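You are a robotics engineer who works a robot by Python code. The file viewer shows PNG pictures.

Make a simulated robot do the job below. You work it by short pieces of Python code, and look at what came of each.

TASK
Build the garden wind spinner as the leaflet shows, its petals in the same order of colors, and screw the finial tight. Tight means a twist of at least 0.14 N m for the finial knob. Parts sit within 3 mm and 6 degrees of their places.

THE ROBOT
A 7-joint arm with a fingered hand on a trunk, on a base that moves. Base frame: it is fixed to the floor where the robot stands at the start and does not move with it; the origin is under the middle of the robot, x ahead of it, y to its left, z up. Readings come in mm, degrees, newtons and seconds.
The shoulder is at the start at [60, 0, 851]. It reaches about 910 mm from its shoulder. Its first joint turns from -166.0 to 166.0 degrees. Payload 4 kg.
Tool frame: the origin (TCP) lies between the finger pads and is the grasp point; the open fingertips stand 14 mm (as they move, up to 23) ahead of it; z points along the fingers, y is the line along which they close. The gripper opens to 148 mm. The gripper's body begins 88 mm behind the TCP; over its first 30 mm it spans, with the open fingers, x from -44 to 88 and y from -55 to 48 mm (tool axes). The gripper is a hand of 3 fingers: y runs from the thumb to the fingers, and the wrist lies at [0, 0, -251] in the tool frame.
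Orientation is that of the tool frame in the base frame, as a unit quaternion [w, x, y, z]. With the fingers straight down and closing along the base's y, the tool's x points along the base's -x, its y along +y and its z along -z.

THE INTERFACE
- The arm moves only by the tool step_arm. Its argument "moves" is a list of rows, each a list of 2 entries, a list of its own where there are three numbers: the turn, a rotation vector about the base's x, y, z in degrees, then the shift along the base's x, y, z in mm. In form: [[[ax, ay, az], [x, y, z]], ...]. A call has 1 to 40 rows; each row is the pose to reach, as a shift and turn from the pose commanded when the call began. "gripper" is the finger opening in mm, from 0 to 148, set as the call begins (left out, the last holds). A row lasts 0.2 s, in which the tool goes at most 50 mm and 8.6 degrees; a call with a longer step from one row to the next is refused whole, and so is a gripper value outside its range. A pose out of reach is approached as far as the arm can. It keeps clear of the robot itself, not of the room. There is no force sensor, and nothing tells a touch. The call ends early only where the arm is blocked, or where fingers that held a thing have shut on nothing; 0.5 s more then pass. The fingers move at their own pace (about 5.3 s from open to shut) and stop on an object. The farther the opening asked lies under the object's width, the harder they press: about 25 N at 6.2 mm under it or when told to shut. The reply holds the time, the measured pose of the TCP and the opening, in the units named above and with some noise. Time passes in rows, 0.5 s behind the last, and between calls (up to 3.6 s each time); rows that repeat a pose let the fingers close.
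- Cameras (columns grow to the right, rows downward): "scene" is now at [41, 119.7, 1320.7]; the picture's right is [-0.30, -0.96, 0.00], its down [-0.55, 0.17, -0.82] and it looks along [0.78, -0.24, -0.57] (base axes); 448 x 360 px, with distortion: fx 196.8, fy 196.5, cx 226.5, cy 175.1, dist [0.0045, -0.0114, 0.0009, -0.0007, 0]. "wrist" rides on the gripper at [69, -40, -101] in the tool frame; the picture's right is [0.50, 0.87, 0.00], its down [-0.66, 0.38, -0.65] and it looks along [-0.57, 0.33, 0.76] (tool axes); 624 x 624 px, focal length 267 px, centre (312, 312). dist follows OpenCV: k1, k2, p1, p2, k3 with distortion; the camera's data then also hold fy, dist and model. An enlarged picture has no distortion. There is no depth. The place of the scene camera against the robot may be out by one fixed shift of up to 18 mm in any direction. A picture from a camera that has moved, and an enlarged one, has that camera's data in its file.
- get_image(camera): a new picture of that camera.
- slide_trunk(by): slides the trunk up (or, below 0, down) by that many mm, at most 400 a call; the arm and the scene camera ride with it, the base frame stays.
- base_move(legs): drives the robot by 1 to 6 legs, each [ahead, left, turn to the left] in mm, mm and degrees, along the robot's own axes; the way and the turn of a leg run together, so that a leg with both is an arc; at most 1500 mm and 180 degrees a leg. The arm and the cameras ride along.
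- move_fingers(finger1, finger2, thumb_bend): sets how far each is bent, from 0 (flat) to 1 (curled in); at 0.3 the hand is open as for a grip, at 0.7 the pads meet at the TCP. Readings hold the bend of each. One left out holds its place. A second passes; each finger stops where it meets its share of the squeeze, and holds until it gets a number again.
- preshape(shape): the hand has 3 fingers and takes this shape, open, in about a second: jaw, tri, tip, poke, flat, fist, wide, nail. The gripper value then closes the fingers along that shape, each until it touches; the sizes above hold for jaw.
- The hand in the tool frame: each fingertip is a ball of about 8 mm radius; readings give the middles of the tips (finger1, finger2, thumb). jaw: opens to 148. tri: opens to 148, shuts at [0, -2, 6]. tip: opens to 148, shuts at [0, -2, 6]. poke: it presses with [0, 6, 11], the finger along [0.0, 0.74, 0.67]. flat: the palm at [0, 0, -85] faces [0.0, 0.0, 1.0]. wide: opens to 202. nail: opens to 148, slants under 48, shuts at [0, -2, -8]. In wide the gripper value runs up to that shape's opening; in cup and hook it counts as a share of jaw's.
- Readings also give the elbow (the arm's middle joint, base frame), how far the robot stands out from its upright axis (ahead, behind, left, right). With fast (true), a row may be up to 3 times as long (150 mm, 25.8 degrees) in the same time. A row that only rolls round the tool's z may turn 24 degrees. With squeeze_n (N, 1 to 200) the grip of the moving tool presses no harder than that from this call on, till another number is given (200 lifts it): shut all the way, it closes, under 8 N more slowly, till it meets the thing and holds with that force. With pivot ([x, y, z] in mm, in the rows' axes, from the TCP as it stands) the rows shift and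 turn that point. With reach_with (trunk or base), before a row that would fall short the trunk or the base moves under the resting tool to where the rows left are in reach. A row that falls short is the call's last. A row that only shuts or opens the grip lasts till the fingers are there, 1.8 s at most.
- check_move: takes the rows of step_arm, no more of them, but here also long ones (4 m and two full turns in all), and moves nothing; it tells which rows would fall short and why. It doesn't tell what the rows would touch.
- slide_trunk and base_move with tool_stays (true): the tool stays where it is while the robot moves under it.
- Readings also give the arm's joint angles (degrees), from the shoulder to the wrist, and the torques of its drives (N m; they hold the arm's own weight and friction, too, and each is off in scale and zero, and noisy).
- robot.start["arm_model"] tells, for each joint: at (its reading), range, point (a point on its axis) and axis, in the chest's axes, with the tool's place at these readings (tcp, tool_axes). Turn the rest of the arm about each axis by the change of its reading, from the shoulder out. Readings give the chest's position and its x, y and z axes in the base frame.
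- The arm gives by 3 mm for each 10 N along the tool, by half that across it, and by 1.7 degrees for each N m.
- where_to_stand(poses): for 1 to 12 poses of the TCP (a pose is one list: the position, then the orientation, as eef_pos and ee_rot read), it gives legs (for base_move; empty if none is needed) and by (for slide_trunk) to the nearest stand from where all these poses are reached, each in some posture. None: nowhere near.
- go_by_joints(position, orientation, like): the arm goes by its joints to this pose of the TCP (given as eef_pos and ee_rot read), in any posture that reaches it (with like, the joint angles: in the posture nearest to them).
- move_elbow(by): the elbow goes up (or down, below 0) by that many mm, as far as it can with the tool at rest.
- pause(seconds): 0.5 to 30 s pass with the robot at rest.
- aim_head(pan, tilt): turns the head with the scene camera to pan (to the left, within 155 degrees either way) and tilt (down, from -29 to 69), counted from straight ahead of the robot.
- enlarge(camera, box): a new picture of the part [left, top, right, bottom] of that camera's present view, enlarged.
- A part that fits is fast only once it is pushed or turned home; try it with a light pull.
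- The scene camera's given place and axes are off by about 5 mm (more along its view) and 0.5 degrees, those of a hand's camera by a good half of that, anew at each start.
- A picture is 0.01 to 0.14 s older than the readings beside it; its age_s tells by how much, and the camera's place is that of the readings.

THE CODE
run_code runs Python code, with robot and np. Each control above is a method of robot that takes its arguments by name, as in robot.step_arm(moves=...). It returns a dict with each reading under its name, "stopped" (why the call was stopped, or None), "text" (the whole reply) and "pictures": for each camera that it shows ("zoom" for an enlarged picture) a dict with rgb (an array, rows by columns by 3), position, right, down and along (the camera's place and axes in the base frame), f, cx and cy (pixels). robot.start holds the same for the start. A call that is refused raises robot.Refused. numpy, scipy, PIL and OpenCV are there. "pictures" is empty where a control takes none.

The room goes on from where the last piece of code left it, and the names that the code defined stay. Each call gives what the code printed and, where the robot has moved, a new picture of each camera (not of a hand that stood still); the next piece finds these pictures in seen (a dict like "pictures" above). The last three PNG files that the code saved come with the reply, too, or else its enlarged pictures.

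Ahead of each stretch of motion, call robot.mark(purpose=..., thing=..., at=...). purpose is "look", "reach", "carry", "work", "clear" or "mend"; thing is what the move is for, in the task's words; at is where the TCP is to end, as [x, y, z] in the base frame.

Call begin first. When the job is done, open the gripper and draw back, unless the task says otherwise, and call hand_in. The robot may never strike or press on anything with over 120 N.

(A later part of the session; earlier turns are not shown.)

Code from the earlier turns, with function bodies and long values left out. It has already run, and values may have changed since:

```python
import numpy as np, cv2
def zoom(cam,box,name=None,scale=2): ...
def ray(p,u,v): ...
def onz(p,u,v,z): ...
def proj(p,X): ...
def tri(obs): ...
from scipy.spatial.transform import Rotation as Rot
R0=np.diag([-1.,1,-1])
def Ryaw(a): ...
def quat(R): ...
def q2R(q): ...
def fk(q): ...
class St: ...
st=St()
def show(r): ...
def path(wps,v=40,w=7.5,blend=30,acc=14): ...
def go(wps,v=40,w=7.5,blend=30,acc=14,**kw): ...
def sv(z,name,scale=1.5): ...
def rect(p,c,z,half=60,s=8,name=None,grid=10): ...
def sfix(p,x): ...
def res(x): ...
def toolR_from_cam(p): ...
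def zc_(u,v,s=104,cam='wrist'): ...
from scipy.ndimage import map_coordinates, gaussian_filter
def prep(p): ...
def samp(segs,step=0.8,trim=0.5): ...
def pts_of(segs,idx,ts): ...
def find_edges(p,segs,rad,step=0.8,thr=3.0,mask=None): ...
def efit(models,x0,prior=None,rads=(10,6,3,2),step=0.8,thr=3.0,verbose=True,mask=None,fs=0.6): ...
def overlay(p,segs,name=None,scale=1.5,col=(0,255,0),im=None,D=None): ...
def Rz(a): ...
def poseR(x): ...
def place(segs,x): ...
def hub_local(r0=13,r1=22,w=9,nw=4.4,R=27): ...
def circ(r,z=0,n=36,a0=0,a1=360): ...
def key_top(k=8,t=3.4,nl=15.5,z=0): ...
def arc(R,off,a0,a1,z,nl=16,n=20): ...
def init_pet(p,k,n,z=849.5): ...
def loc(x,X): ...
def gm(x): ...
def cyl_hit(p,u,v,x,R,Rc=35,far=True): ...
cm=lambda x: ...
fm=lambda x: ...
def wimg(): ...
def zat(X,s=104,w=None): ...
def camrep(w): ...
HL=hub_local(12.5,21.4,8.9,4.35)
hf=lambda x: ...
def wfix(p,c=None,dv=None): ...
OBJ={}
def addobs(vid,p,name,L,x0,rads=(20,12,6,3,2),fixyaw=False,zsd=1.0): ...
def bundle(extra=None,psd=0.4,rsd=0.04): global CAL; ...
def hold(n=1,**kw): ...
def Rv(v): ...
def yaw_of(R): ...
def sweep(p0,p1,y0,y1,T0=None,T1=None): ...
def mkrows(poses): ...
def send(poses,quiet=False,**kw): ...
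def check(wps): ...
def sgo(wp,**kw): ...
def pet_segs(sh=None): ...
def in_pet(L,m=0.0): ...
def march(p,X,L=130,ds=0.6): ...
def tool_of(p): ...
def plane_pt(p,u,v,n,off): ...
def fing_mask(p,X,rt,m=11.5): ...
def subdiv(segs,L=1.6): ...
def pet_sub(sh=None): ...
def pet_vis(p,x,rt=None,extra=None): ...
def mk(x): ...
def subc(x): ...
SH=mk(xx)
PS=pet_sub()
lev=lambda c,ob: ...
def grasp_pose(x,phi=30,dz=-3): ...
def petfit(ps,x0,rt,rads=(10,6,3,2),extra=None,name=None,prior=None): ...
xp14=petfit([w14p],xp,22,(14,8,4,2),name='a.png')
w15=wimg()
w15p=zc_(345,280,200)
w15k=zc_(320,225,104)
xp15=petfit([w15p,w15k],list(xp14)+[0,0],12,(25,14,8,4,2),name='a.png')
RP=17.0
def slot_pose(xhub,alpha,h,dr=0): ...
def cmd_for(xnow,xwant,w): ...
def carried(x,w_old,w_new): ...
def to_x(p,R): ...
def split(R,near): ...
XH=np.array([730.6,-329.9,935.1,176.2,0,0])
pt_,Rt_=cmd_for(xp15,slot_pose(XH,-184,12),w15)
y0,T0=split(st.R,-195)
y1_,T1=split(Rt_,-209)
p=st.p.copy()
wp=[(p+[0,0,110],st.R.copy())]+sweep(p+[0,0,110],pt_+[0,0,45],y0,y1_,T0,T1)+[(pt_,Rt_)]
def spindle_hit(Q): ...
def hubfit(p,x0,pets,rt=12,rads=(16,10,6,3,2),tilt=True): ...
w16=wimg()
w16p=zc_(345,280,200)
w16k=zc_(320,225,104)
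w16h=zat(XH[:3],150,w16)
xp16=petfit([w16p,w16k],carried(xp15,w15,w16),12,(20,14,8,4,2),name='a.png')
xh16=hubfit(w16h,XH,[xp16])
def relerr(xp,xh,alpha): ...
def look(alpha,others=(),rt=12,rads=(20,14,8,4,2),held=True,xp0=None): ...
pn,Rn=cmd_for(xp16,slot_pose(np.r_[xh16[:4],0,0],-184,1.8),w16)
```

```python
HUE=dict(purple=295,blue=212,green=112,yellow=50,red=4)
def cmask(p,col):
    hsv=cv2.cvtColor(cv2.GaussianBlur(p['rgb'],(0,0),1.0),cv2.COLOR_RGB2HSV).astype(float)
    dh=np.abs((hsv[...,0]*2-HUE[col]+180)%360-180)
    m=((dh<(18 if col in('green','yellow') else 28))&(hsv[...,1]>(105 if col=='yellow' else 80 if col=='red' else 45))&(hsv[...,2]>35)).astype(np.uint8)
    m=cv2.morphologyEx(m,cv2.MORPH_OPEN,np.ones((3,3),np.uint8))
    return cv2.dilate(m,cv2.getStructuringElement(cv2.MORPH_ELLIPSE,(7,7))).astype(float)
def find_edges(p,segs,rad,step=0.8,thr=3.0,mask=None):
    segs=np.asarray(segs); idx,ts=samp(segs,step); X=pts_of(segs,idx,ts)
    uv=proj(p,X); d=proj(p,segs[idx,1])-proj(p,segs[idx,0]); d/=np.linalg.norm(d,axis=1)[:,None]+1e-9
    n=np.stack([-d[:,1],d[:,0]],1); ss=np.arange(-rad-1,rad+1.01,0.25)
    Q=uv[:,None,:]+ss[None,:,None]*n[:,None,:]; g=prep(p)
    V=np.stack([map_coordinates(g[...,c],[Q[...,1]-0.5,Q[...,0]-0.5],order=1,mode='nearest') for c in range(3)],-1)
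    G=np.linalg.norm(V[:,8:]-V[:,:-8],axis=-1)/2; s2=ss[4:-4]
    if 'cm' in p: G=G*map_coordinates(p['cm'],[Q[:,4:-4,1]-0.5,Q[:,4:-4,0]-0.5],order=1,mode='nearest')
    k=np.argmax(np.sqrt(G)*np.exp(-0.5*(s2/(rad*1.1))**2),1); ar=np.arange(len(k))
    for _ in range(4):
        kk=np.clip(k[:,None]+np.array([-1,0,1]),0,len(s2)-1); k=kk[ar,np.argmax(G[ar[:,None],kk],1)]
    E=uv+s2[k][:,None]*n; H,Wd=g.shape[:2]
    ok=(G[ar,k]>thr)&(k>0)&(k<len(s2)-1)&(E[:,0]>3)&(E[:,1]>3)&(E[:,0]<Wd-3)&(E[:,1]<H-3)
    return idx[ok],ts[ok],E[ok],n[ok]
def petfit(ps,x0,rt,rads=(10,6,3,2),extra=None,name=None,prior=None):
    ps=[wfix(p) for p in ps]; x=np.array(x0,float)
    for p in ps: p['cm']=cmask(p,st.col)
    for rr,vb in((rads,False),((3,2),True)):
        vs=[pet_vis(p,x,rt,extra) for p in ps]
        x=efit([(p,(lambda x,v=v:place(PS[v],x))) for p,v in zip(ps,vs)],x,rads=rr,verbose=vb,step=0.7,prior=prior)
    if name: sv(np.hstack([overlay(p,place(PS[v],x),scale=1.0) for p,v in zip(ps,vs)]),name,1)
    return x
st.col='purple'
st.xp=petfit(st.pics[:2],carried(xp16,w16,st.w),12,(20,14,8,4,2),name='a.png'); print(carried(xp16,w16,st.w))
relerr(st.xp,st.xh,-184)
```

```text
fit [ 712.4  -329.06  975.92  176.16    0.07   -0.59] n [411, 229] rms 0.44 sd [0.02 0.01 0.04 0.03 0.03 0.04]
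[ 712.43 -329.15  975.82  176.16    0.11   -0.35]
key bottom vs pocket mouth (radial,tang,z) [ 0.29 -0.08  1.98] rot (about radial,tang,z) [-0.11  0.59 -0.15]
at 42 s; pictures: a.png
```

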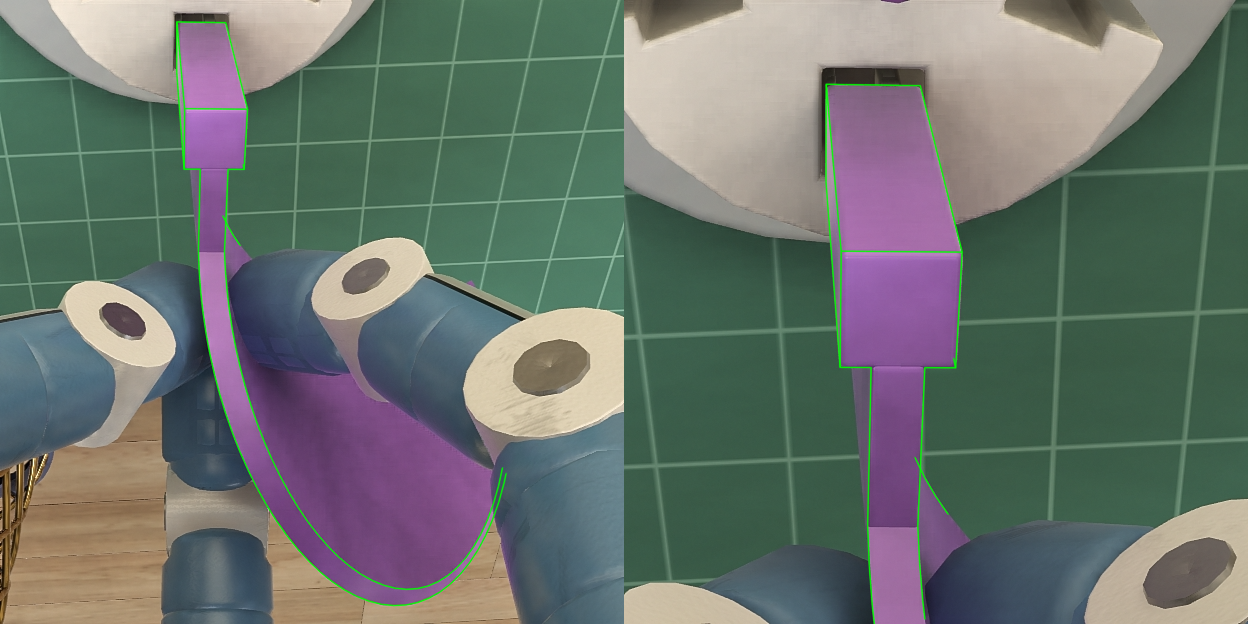

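```python
pn,Rn=cmd_for(st.xp,slot_pose(np.r_[st.xh[:4],0,0],-184,0),st.w)
r=send([(pn+[0,0,h],Rn) for h in (1.3,0.3,-1,-3,-6)])
look(-184)
```

```text
t 43.4 stopped None pos [678.4, -327.9, 968.9] rot [147.79  -0.64  -3.17] open 3.4 
  q [-0.9, 53.0, -70.4, 90.1, 51.4, 71.1, 45.1] tau [-0.14, -15.92, -6.33, -4.78, 0.1, -0.12, -0.08] 
  tips [[7.7, 4.8, 6.1], [-6.2, 2.7, 4.5], [0.5, -7.1, 4.4]] base [241.0, 17.4, -0.3] chest [240.1, 20.1, 1091.4] cmd [ 678.71 -329.75  968.44]
cam in cmd tool [  67.97  -41.12 -102.04] rot err [ 0.03  0.15 -0.21]
fit [ 714.36 -328.87  968.11  176.11   -0.24   -0.23] n [374, 192] rms 0.41 sd [0.03 0.01 0.07 0.02 0.04 0.08]
fit [ 730.82 -330.65  934.46  176.09] n [264] rms 0.39 sd [0.02 0.01 0.09 0.03]
fit [ 730.82 -330.65  934.48  176.11   -0.1    -0.44] n [264] rms 0.39 sd [0.02 0.01 0.1  0.04 0.27 0.29]
key bottom vs pocket mouth (radial,tang,z) [-0.63 -0.5  -5.34] rot (about radial,tang,z) [0.23 0.24 0.  ]
at 43 s; pictures: scene, wrist, a.png, b.png
```

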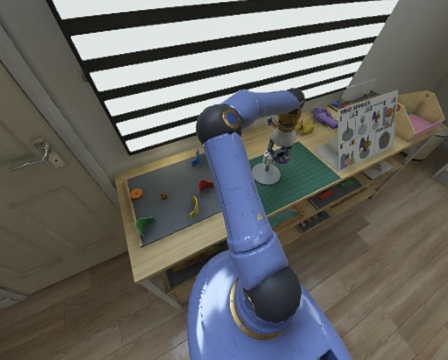

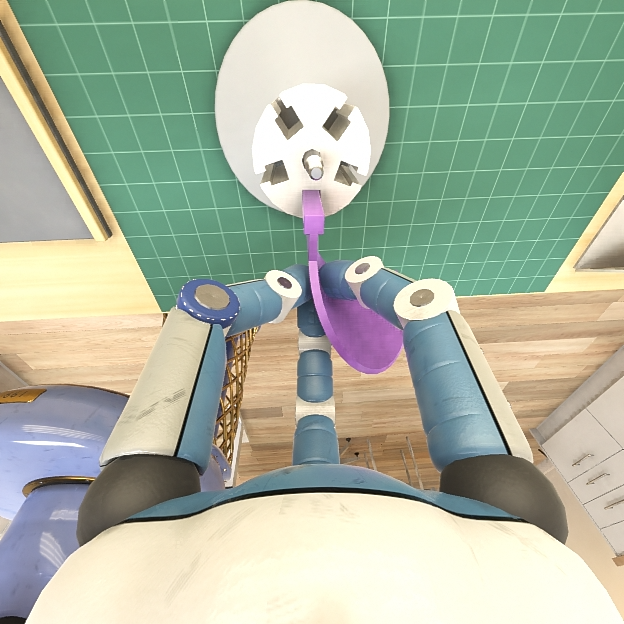

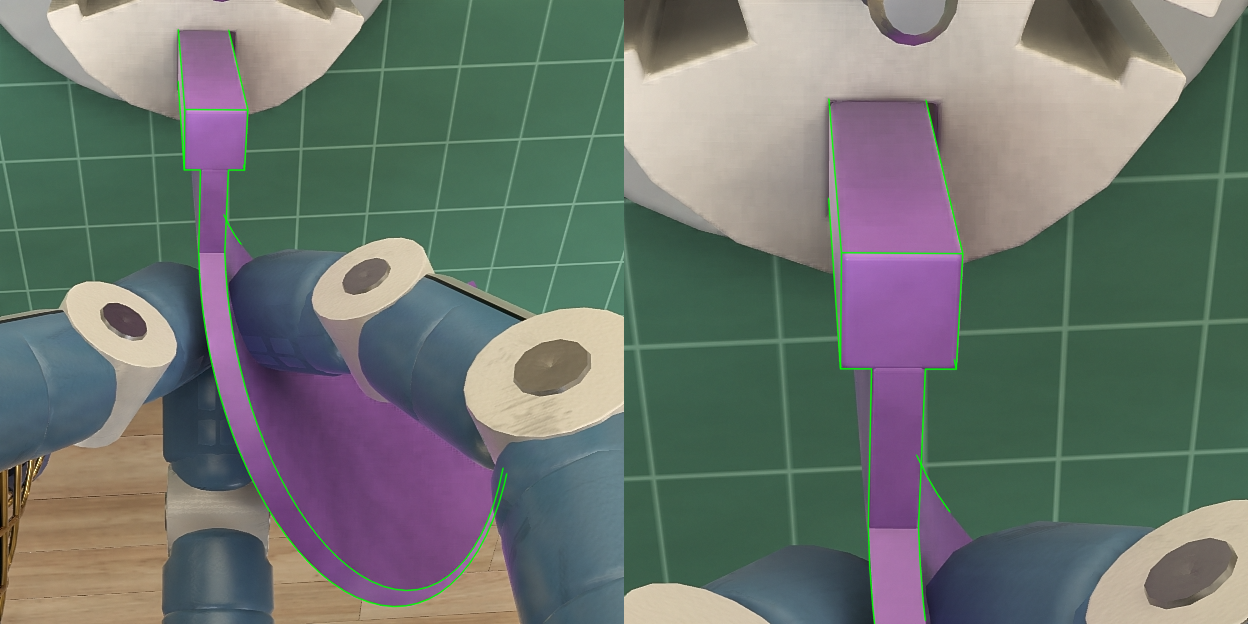

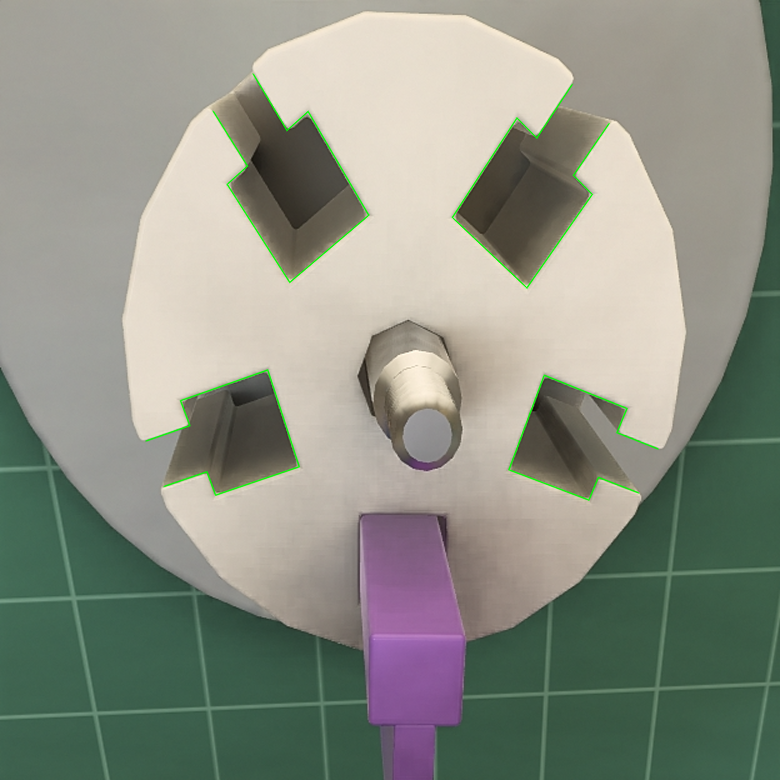

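```python
p=st.p+Rz(176.1)@[0.4,0.35,0]
r=send([(p+[0,0,-h],Rn) for h in (3,8,14,20,26,30,33,35,35.8)])
look(-184)
```

```text
t 45.7 stopped None pos [676.9, -330.2, 934.0] rot [147.79  -0.64  -3.17] open 4.1 
  q [0.2, 55.2, -67.3, 92.0, 53.6, 67.0, 43.7] tau [-0.63, -16.06, -5.75, -4.97, 0.31, -0.05, -0.04] 
  tips [[7.7, 4.8, 6.1], [-6.2, 2.7, 4.5], [0.2, -7.2, 3.7]] base [241.0, 17.4, -0.3] chest [239.9, 20.1, 1091.4] cmd [ 678.29 -330.08  932.64]
cam in cmd tool [  67.98  -39.09 -102.86] rot err [ 0.02  0.19 -0.23]
fit [ 712.19 -330.99  933.62  176.16    0.17   -0.97] n [226, 64] rms 0.41 sd [0.09 0.01 0.21 0.04 0.11 0.19]
fit [ 729.21 -331.86  934.77  175.98] n [279] rms 0.50 sd [0.02 0.01 0.08 0.03]
fit [ 729.24 -331.85  934.9   175.99    0.02   -1.15] n [281] rms 0.46 sd [0.02 0.01 0.07 0.04 0.19 0.19]
key bottom vs pocket mouth (radial,tang,z) [ -0.58   0.18 -40.24] rot (about radial,tang,z) [-0.23  0.96  0.16]
at 46 s; pictures: scene, wrist, a.png, b.png
```

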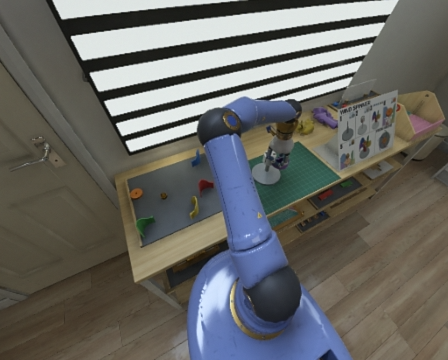

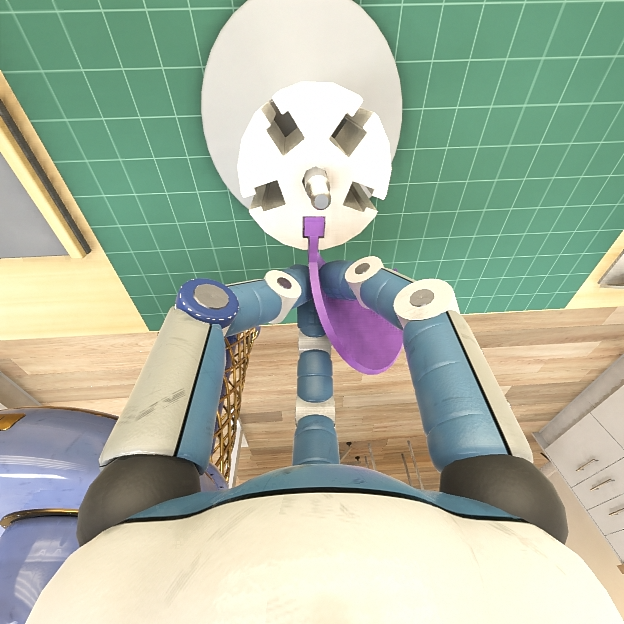

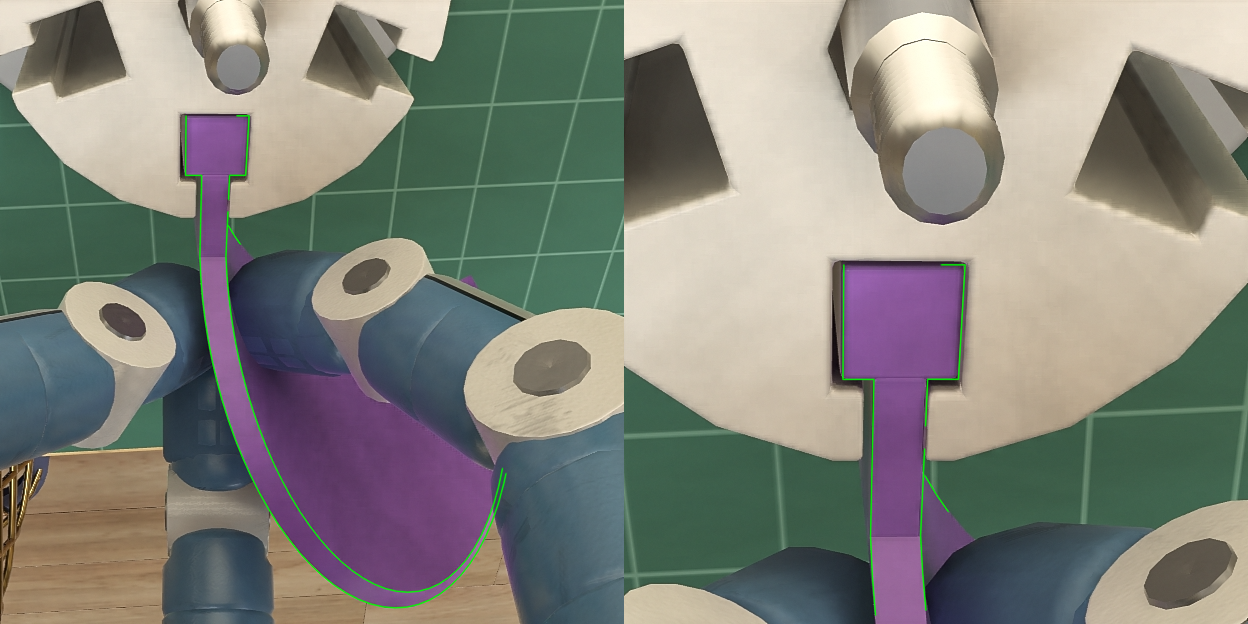

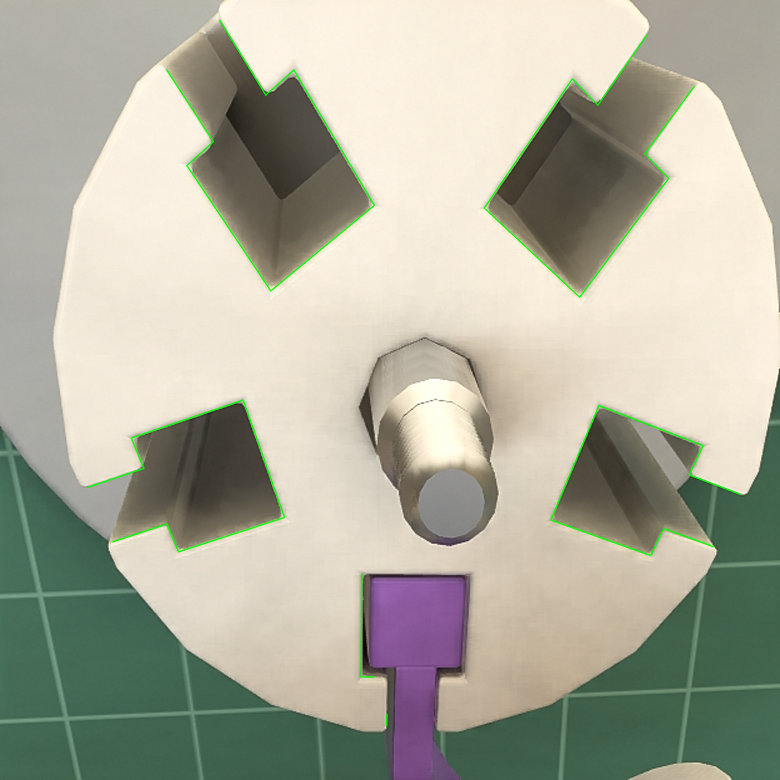

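```python
tp,Rt=tool_of(wfix(w16)); GP=loc(xp16,tp); GR=poseR(xp16).T@Rt; print(GP,split(GR,0))
def grasp2(x,near):
    x=np.array(x); R=poseR(x)@GR; return x[:3]+poseR(x)@GP,R,*split(R,near)
OFF=np.array([0.0,1.6,0.0])
def away(gp,gR,gy,gT,y_now,up=75,pre=55,via=(-40,-30,105),**kw):
    p=st.p.copy(); y0,T0=split(st.R,y_now)
    wp=[(p+[0,0,up],st.R.copy())]+sweep(p+[0,0,up],gp+via,y0,gy,T0,gT)+[(gp+[0,0,pre],gR)]
    return wp
robot.mark(purpose='clear',thing='purple petal',at=list(map(float,st.p+[0,0,75])))
r=send([(st.p+[0,0,1.0],st.R.copy())]*3,gripper=30)
look(-184,held=False,rt=23)
gp,gR,gy,gT=grasp2(OBJ['blue'],-116); gp=gp-OFF; print(gp,gy,gT)
wp=away(gp,gR,gy,gT,-212,up=85); print(check(wp+[(gp,gR)]))
```

```text
[34.65  1.91  0.31] (np.float64(-28.348288596705377), array([-2.05,  2.8 , -0.  ]))
t 46.8 stopped None pos [677.1, -330.1, 933.7] rot [147.79  -0.64  -3.17] open 30.0 
  q [0.2, 55.2, -67.3, 92.1, 53.7, 67.0, 43.7] tau [-0.18, -16.02, -6.5, -4.91, 0.11, -0.01, -0.06] 
  tips [[18.9, 11.8, 4.6], [-18.1, 10.7, 5.2], [-0.1, -21.9, 4.9]] base [241.0, 17.4, -0.3] chest [240.1, 20.0, 1091.4] cmd [ 678.29 -330.08  933.64]
cam in cmd tool [  68.05  -39.33 -101.57] rot err [ 0.02  0.2  -0.21]
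fit [ 711.75 -331.31  934.18  176.17    1.07   -2.14] n [267, 56] rms 0.33 sd [0.04 0.01 0.09 0.02 0.06 0.06]
fit [ 729.13 -332.03  934.78  176.22] n [282] rms 0.51 sd [0.02 0.01 0.08 0.03]
fit [ 729.17 -332.02  934.93  176.19    0.35   -1.17] n [285] rms 0.46 sd [0.02 0.01 0.07 0.04 0.18 0.2 ]
key bottom vs pocket mouth (radial,tang,z) [ -0.97  -0.38 -39.69] rot (about radial,tang,z) [-1.21  2.07 -0.02]
[946.79 -70.23 846.3 ] -116.35499833985777 [-2.05  2.8  -0.  ]
every row is in reach
at 47 s; pictures: scene, wrist, a.png, b.png
```

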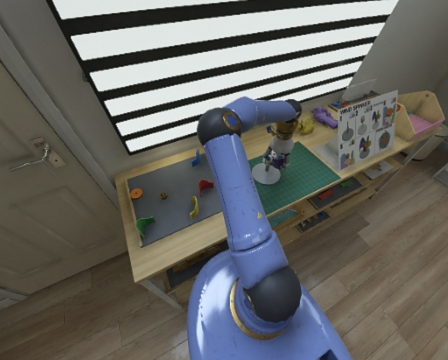

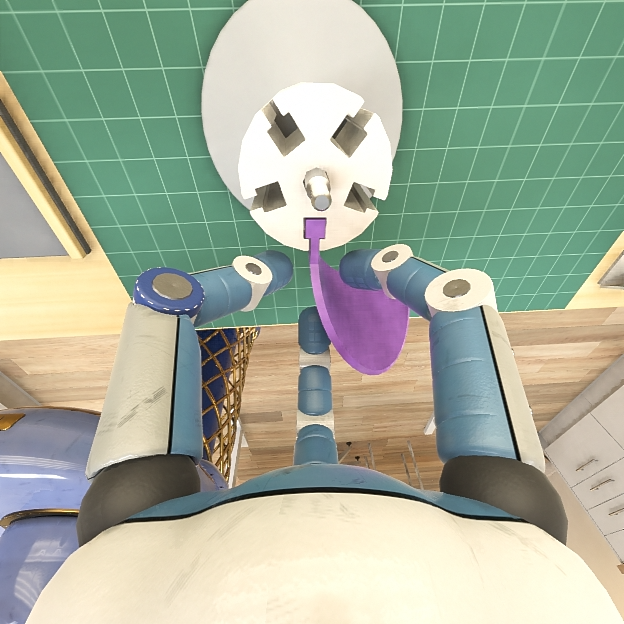

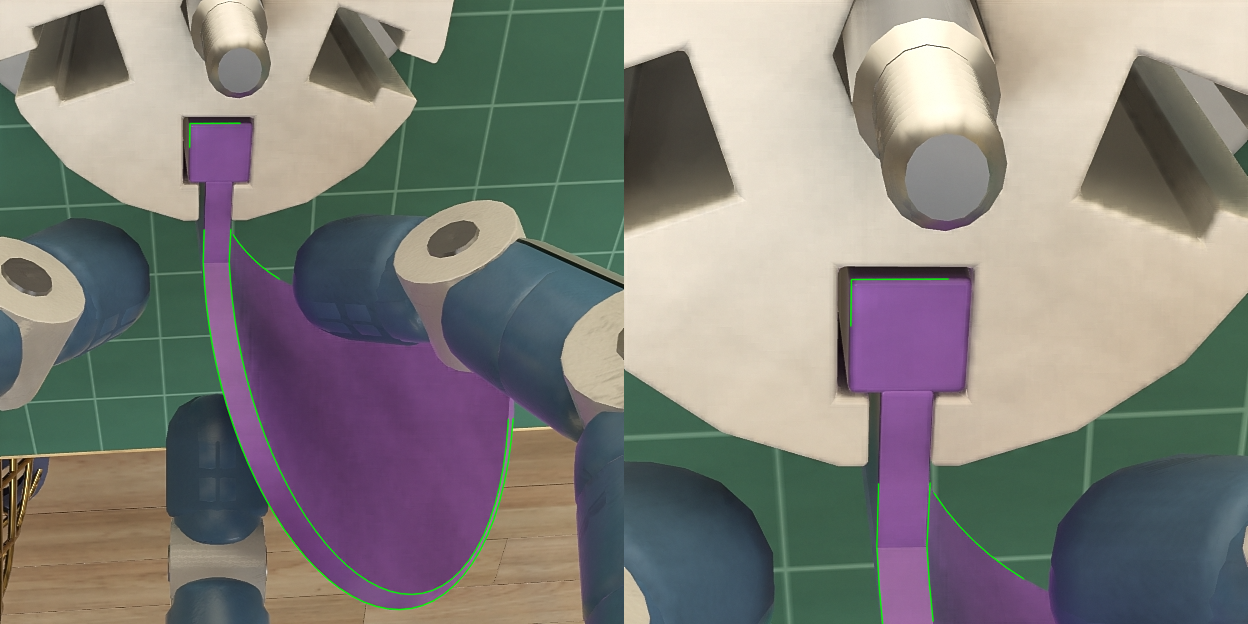

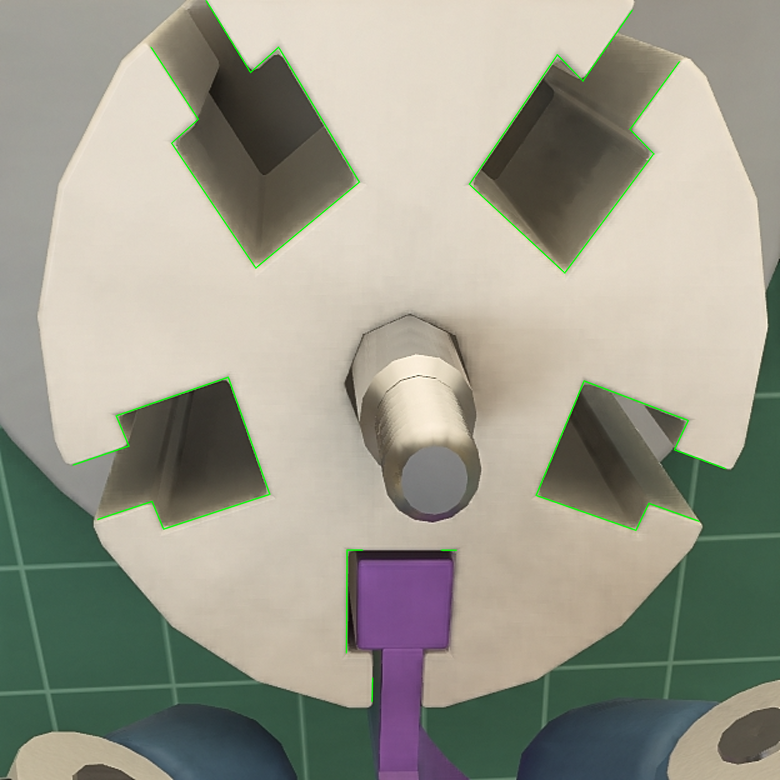

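```python
robot.mark(purpose='reach',thing='blue petal',at=list(map(float,gp)))
r=sgo(wp,w=8.2,acc=11)
def pre_look(col):
    st.col=col; w=wimg(); camrep(w); a=zc_(340,225,160)
    x=petfit([a],OBJ[col],23,(20,12,6,3,2),name='a.png'); st.w=w; st.xp=x; return x
x=pre_look('blue')
gp,gR,gy,gT=grasp2(x,-116); d=gp-tool_of(wfix(st.w))[0]; print(d,gy)
```

```text
every row is in reach
t 51.1 stopped None pos [946.0, -69.7, 901.1] rot [-116.2    -3.1     1.52] open 29.6 
  q [-5.9, 69.6, -45.0, 42.0, 45.1, 77.1, 2.8] tau [0.22, -21.92, -3.34, -6.43, 0.24, 0.04, -0.03] 
  tips [[20.2, 12.7, 4.5], [-19.8, 12.2, 6.0], [-0.6, -23.5, 6.1]] base [241.0, 17.4, -0.3] chest [240.1, 20.1, 1091.7] cmd [946.79 -70.23 901.3 ]
cam in cmd tool [  69.38  -40.83 -101.46] rot err [-0.12 -0.03  0.08]
fit [943.04 -35.52 845.52 -87.88] n [458] rms 0.36 sd [0.01 0.03 0.07 0.03]
[ -0.55  -1.92 -54.71] -116.23139902721601
at 51 s; pictures: scene, wrist, a.png
```

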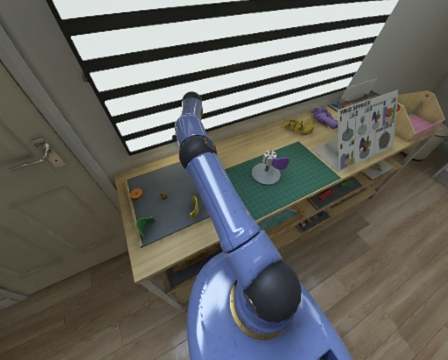

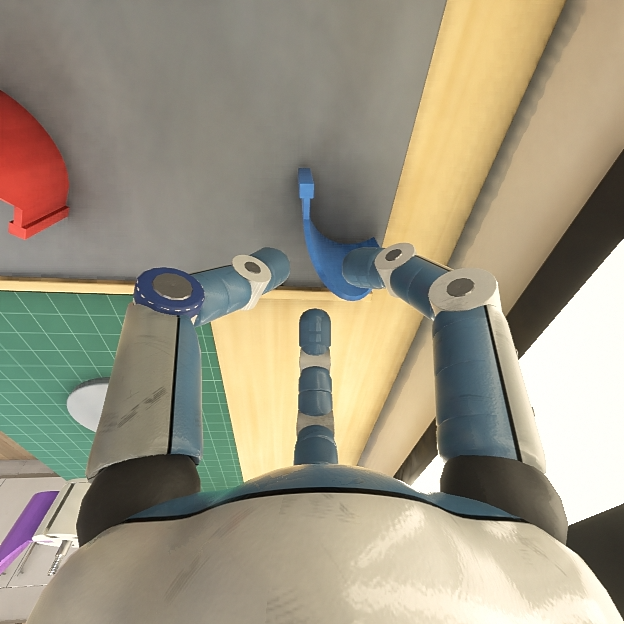

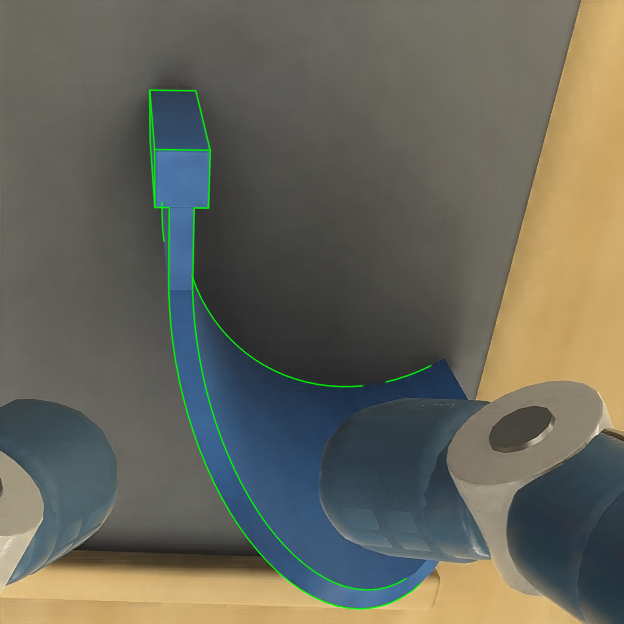

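```python
def pick(near):
    gp,gR,gy,gT=grasp2(st.xp,near); d=gp-tool_of(wfix(st.w))[0]; p=st.p.copy()
    r=go([(p+[d[0],d[1],-20],gR),(p+d,gR)],v=16,acc=7,quiet=True)
    r=hold(1,gripper=0,squeeze_n=15)
    w=wimg(); camrep(w); a=zc_(345,280,200); k=zc_(320,225,104)
    st.xp=petfit([a,k],carried(xp16,w16,w),12,(25,14,8,4,2),name='a.png'); st.w=w
    print('nominal',carried(xp16,w16,w))
pick(-116)
```

```text
t 54.4 stopped None pos [945.9, -72.3, 846.8] rot [-116.3    -3.04    1.62] open 1.8 
  q [-5.7, 73.5, -42.9, 43.8, 45.7, 71.5, 1.7] tau [-0.05, -21.93, -3.66, -5.99, 0.14, 0.02, -0.07] 
  tips [[8.2, 5.7, 6.4], [-6.0, 2.7, 4.9], [0.8, -5.2, 5.0]] base [241.0, 17.4, -0.3] chest [240.2, 20.1, 1091.7] cmd [946.23 -72.15 846.59]
cam in cmd tool [  69.46  -40.14 -101.94] rot err [-0.11 -0.07 -0.12]
fit [944.19 -35.6  847.65 -88.34   0.    -0.62] n [428, 247] rms 0.38 sd [0.01 0.02 0.03 0.02 0.03 0.02]
nominal [943.55 -35.77 846.1  -88.02   0.14  -0.17]
at 54 s; pictures: scene, wrist, a.png
```

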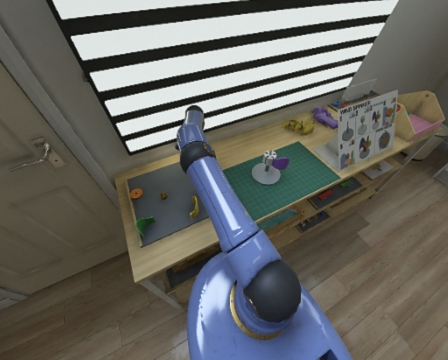

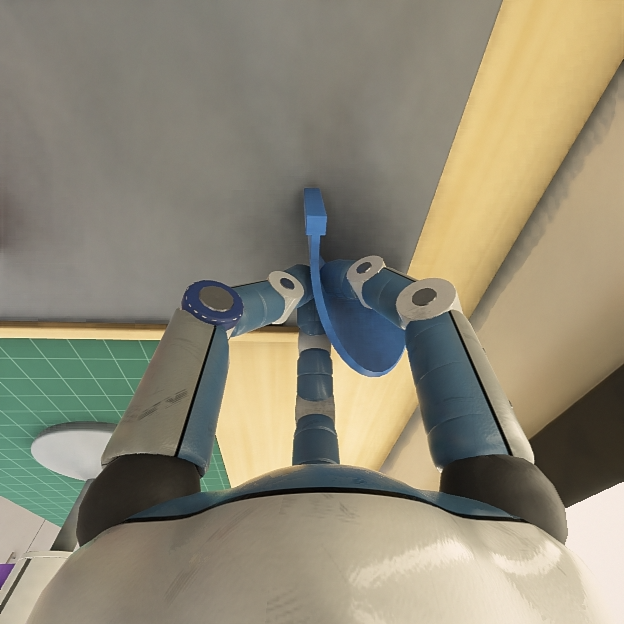

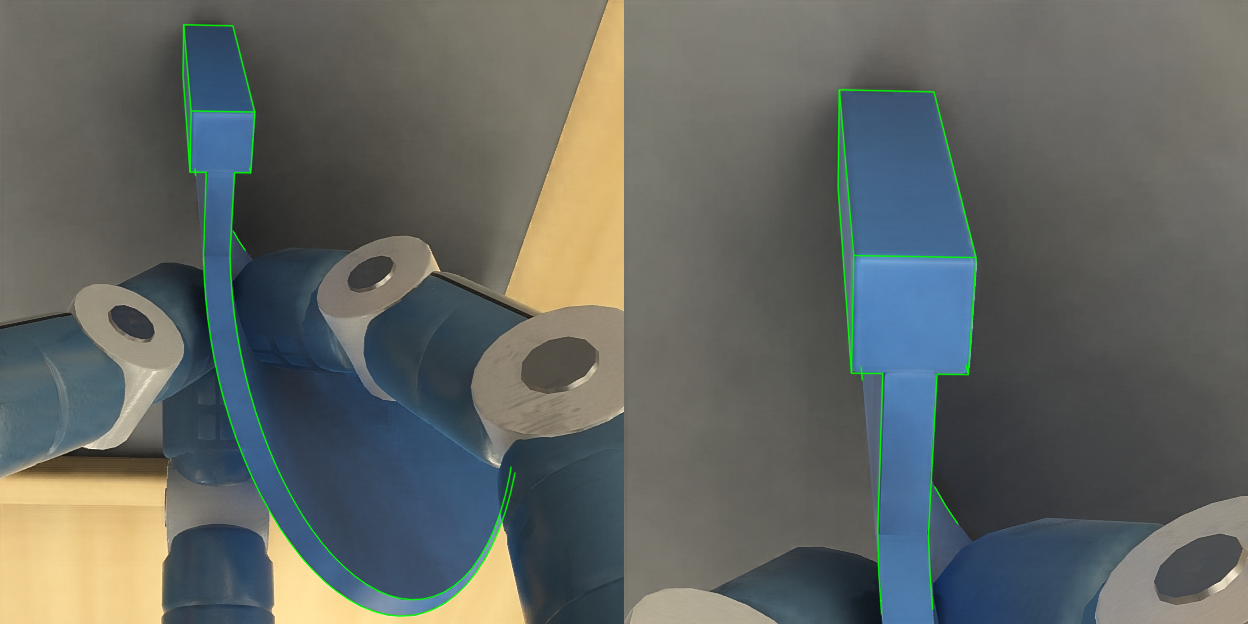

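```python
def htilt(xh,f=0.7): return np.r_[xh[:4],f*xh[4],f*xh[5]]
def carry(alpha,y_now,lift=(0,0,110),h=9,over=45,chk=False):
    xh=np.r_[XH[:3]+[-0.3,-0.6,-0.3],st.xh[3:]]
    pt_,Rt_=cmd_for(st.xp,slot_pose(htilt(xh),alpha,h),st.w)
    y0,T0=split(st.R,y_now); y1_,T1=split(Rt_,alpha-28); print(pt_,y1_,T1)
    p=st.p+lift
    wp=[(p,st.R.copy())]+sweep(p,pt_+[0,0,over],y0,y1_,T0,T1)+[(pt_,Rt_)]
    c=check(wp+[(pt_-[0,0,h+42],Rt_)]); print(c)
    if chk: return wp
    assert c.startswith('every row')
    robot.mark(purpose='carry',thing=st.col+' petal',at=list(map(float,pt_-[0,0,h+40])))
    return go(wp,v=38,w=8.2,acc=10)
r=carry(-256,-116,lift=(-15,0,100))
look(-256,others=[-184],rads=(24,14,8,4,2))
```

```text
[ 715.12 -282.66  981.69] -283.71732356756877 [-0.75  2.1  -0.  ]
every row is in reach
t 60.3 stopped None pos [714.4, -283.6, 981.0] rot [76.37  1.34 -1.64] open 1.8 
  q [-8.3, 60.1, -79.6, 86.2, 57.5, 81.6, 120.4] tau [-0.57, -16.48, -7.41, -3.95, 0.08, -0.16, -0.09] 
  tips [[8.2, 5.7, 6.4], [-6.0, 2.7, 4.9], [0.8, -5.2, 5.0]] base [241.0, 17.4, -0.3] chest [238.5, 19.0, 1090.1] cmd [ 715.12 -282.66  981.69]
cam in cmd tool [  67.21  -39.97 -101.45] rot err [0.09 0.03 0.17]
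fit [ 724.96 -315.64  982.28  104.14   -0.08   -1.01] n [417, 238] rms 0.42 sd [0.01 0.02 0.03 0.02 0.03 0.02]
fit [ 729.98 -330.47  934.54  176.18] n [210] rms 0.39 sd [0.01 0.02 0.13 0.04]
fit [ 729.99 -330.48  934.49  176.05   -0.49   -1.84] n [210] rms 0.38 sd [0.02 0.02 0.12 0.06 0.33 0.52]
key bottom vs pocket mouth (radial,tang,z) [-1.6   0.62  8.83] rot (about radial,tang,z) [-0.96  0.32  0.09]
at 60 s; pictures: scene, wrist, a.png, b.png
```

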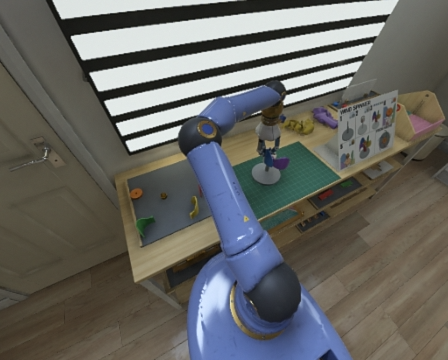

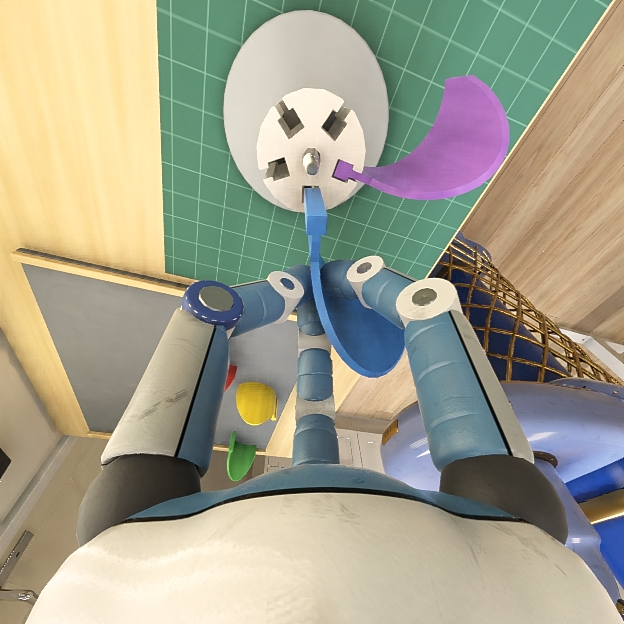

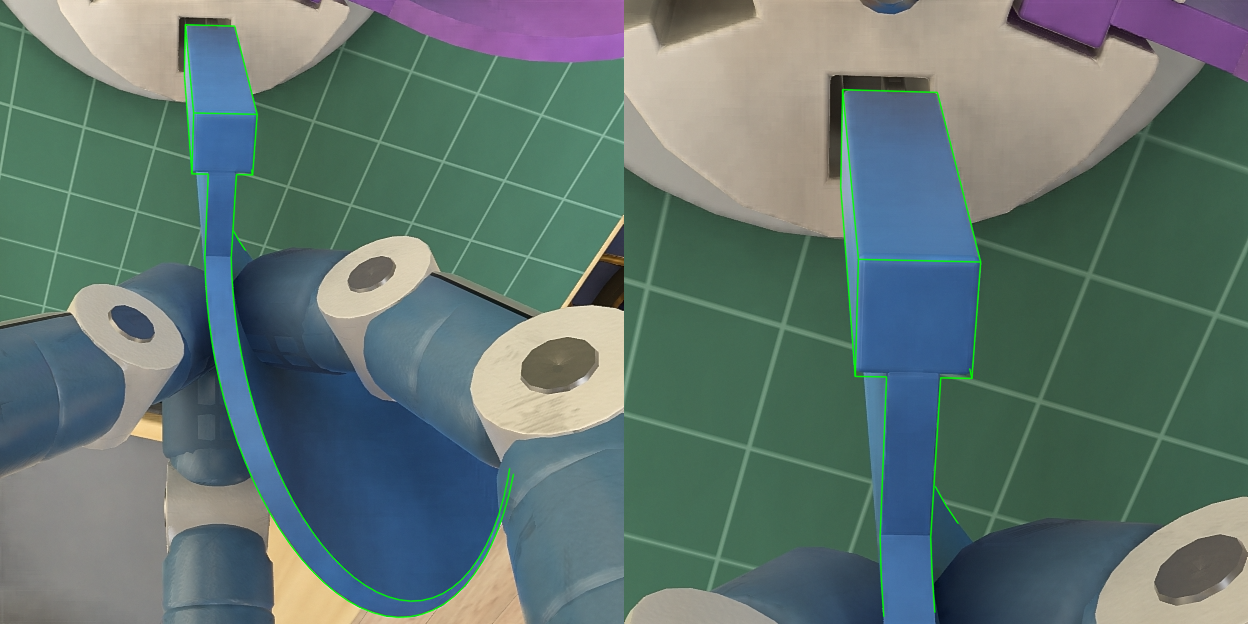

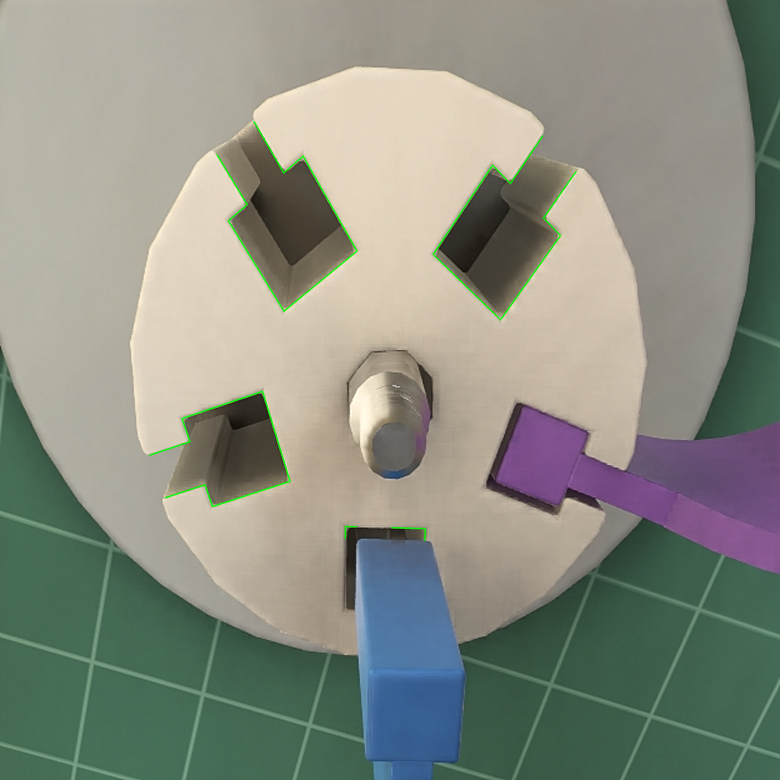

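```python
def centre(alpha,h=1.5):
    e,rv=relerr(st.xp,st.xh,alpha); a=slot_pose(st.xh,alpha,0)[3]
    d=Rz(a)@(np.array([0,0,h])-e); p=st.p.copy(); R=st.R.copy()
    return send([(p+d*[f,f,g],R) for f,g in ((0.5,0.3),(1,0.7),(1,1))])
r=centre(-256)
look(-256,others=[-184],rads=(12,8,4,2))
```

```text
key bottom vs pocket mouth (radial,tang,z) [-1.6   0.62  8.83] rot (about radial,tang,z) [-0.96  0.32  0.09]
t 61.2 stopped None pos [715.7, -281.1, 973.4] rot [76.54  1.28 -1.89] open 1.8 
  q [-8.6, 60.4, -79.2, 87.0, 57.9, 80.6, 120.3] tau [-0.78, -15.67, -6.66, -4.54, 0.16, -0.1, -0.05] 
  tips [[8.2, 5.7, 6.4], [-6.0, 2.7, 4.9], [0.8, -5.2, 5.0]] base [241.0, 17.4, -0.3] chest [238.4, 19.0, 1090.1] cmd [ 715.32 -280.96  974.36]
cam in cmd tool [  68.2   -40.28 -102.36] rot err [ 0.   -0.06  0.23]
fit [ 725.38 -315.13  975.83  104.17   -0.19   -1.08] n [422, 235] rms 0.43 sd [0.01 0.02 0.03 0.02 0.03 0.03]
fit [ 730.16 -331.52  934.96  176.23] n [197] rms 0.42 sd [0.02 0.02 0.14 0.04]
fit [ 730.17 -331.53  934.82  176.12   -0.94   -2.08] n [197] rms 0.41 sd [0.02 0.02 0.14 0.06 0.51 0.74]
key bottom vs pocket mouth (radial,tang,z) [-0.24 -0.04  2.04] rot (about radial,tang,z) [-1.01  0.45  0.05]
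at 61 s; pictures: scene, wrist, a.png, b.png
```

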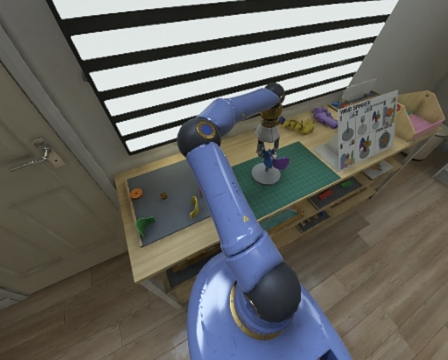

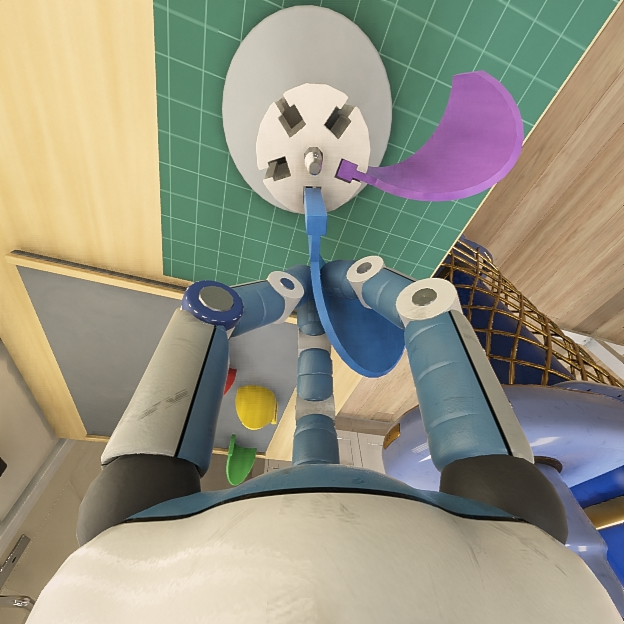

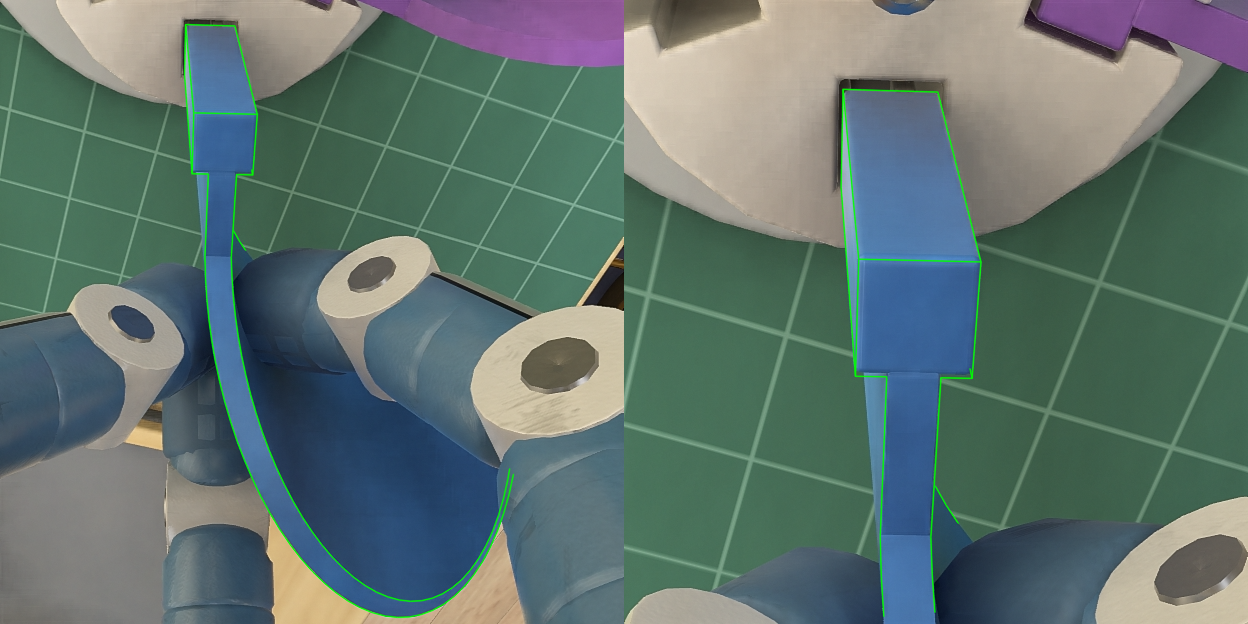

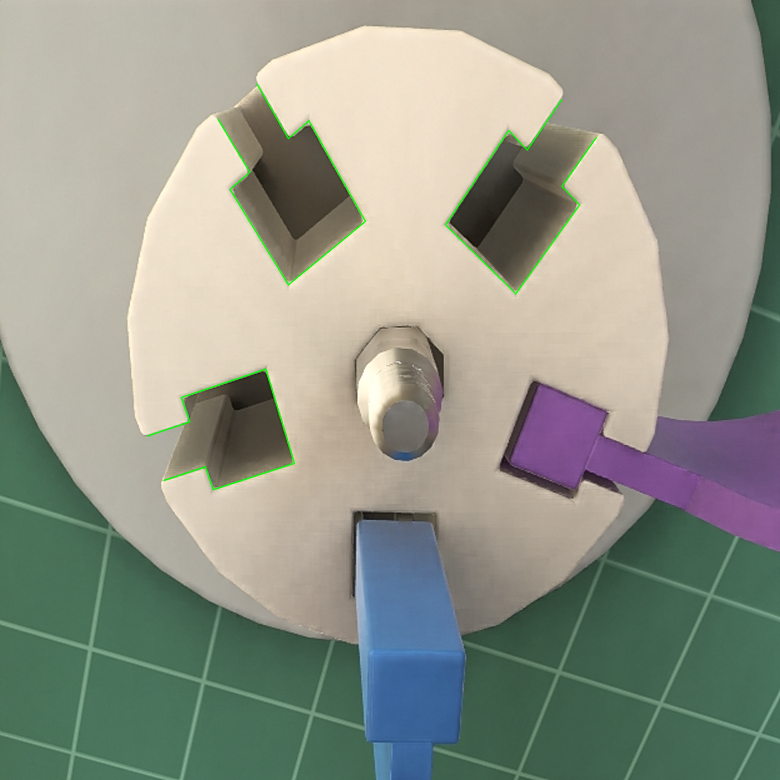

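```python
def insert(alpha,others,gain=0.6):
    e,rv=relerr(st.xp,st.xh,alpha); a=slot_pose(st.xh,alpha,0)[3]; ax_=poseR(st.xp)[:,2]
    p=st.p+Rz(a)@(-e*[gain,gain,1]); R=st.R.copy()
    send([(p+ax_*h,R) for h in (0.8,-0.8,-3,-6)],quiet=True)
    e,rv2=look(alpha,others,rads=(12,8,4,2))
    if not(e[2]<-4 and np.abs(rv2-rv).max()<1.5): print('NOT ENTERED'); return False
    p=st.p+Rz(a)@(-e*[0.6,0.6,0]); L=41.0+e[2]
    send([(p-ax_*L*f,R) for f in (0.1,0.27,0.46,0.65,0.8,0.91,0.975,1)])
    e,rv2=look(alpha,others,rads=(12,8,4,2))
    return e[2]<-39
print(insert(-256,[-184]))
```

```text
key bottom vs pocket mouth (radial,tang,z) [-0.24 -0.04  2.04] rot (about radial,tang,z) [-1.01  0.45  0.05]
cam in cmd tool [  66.1   -39.2  -102.16] rot err [ 0.13 -0.05  0.24]
fit [ 724.94 -312.78  967.86  104.07   -0.16   -1.05] n [383, 206] rms 0.40 sd [0.01 0.02 0.06 0.02 0.06 0.04]
fit [ 730.   -329.43  935.22  176.23] n [214] rms 0.44 sd [0.02 0.02 0.12 0.04]
fit [ 730.   -329.45  935.23  176.18   -0.73   -1.18] n [214] rms 0.42 sd [0.01 0.02 0.12 0.06 0.34 0.51]
key bottom vs pocket mouth (radial,tang,z) [ 0.12  0.16 -6.34] rot (about radial,tang,z) [-0.98  0.41 -0.11]
t 64.1 stopped None pos [716.9, -279.6, 931.1] rot [76.53  1.19 -1.82] open 1.8 
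  q [-8.5, 63.9, -76.8, 89.5, 61.5, 76.9, 118.6] tau [0.07, -16.71, -7.28, -3.56, 0.06, -0.18, -0.09] 
  tips [[9.0, 6.0, 6.4], [-6.0, 2.7, 4.9], [0.8, -5.2, 5.0]] base [241.0, 17.4, -0.3] chest [238.5, 19.1, 1089.9] cmd [ 716.15 -281.01  931.66]
cam in cmd tool [  67.87  -39.35 -102.66] rot err [ 0.05 -0.06  0.23]
fit [ 725.35 -314.98  934.28  103.84   -0.68   -1.56] n [207, 26] rms 0.35 sd [0.05 0.33 0.19 0.21 0.23 0.18]
fit [ 729.84 -330.9   934.59  176.29] n [219] rms 0.49 sd [0.01 0.02 0.09 0.03]
fit [ 729.85 -330.92  934.62  176.33   -0.99   -0.59] n [220] rms 0.47 sd [0.01 0.02 0.08 0.04 0.23 0.36]
key bottom vs pocket mouth (radial,tang,z) [ -1.15  -0.5  -39.3 ] rot (about radial,tang,z) [-1.34  1.04 -0.48]
True
at 64 s; pictures: scene, wrist, a.png, b.png
```

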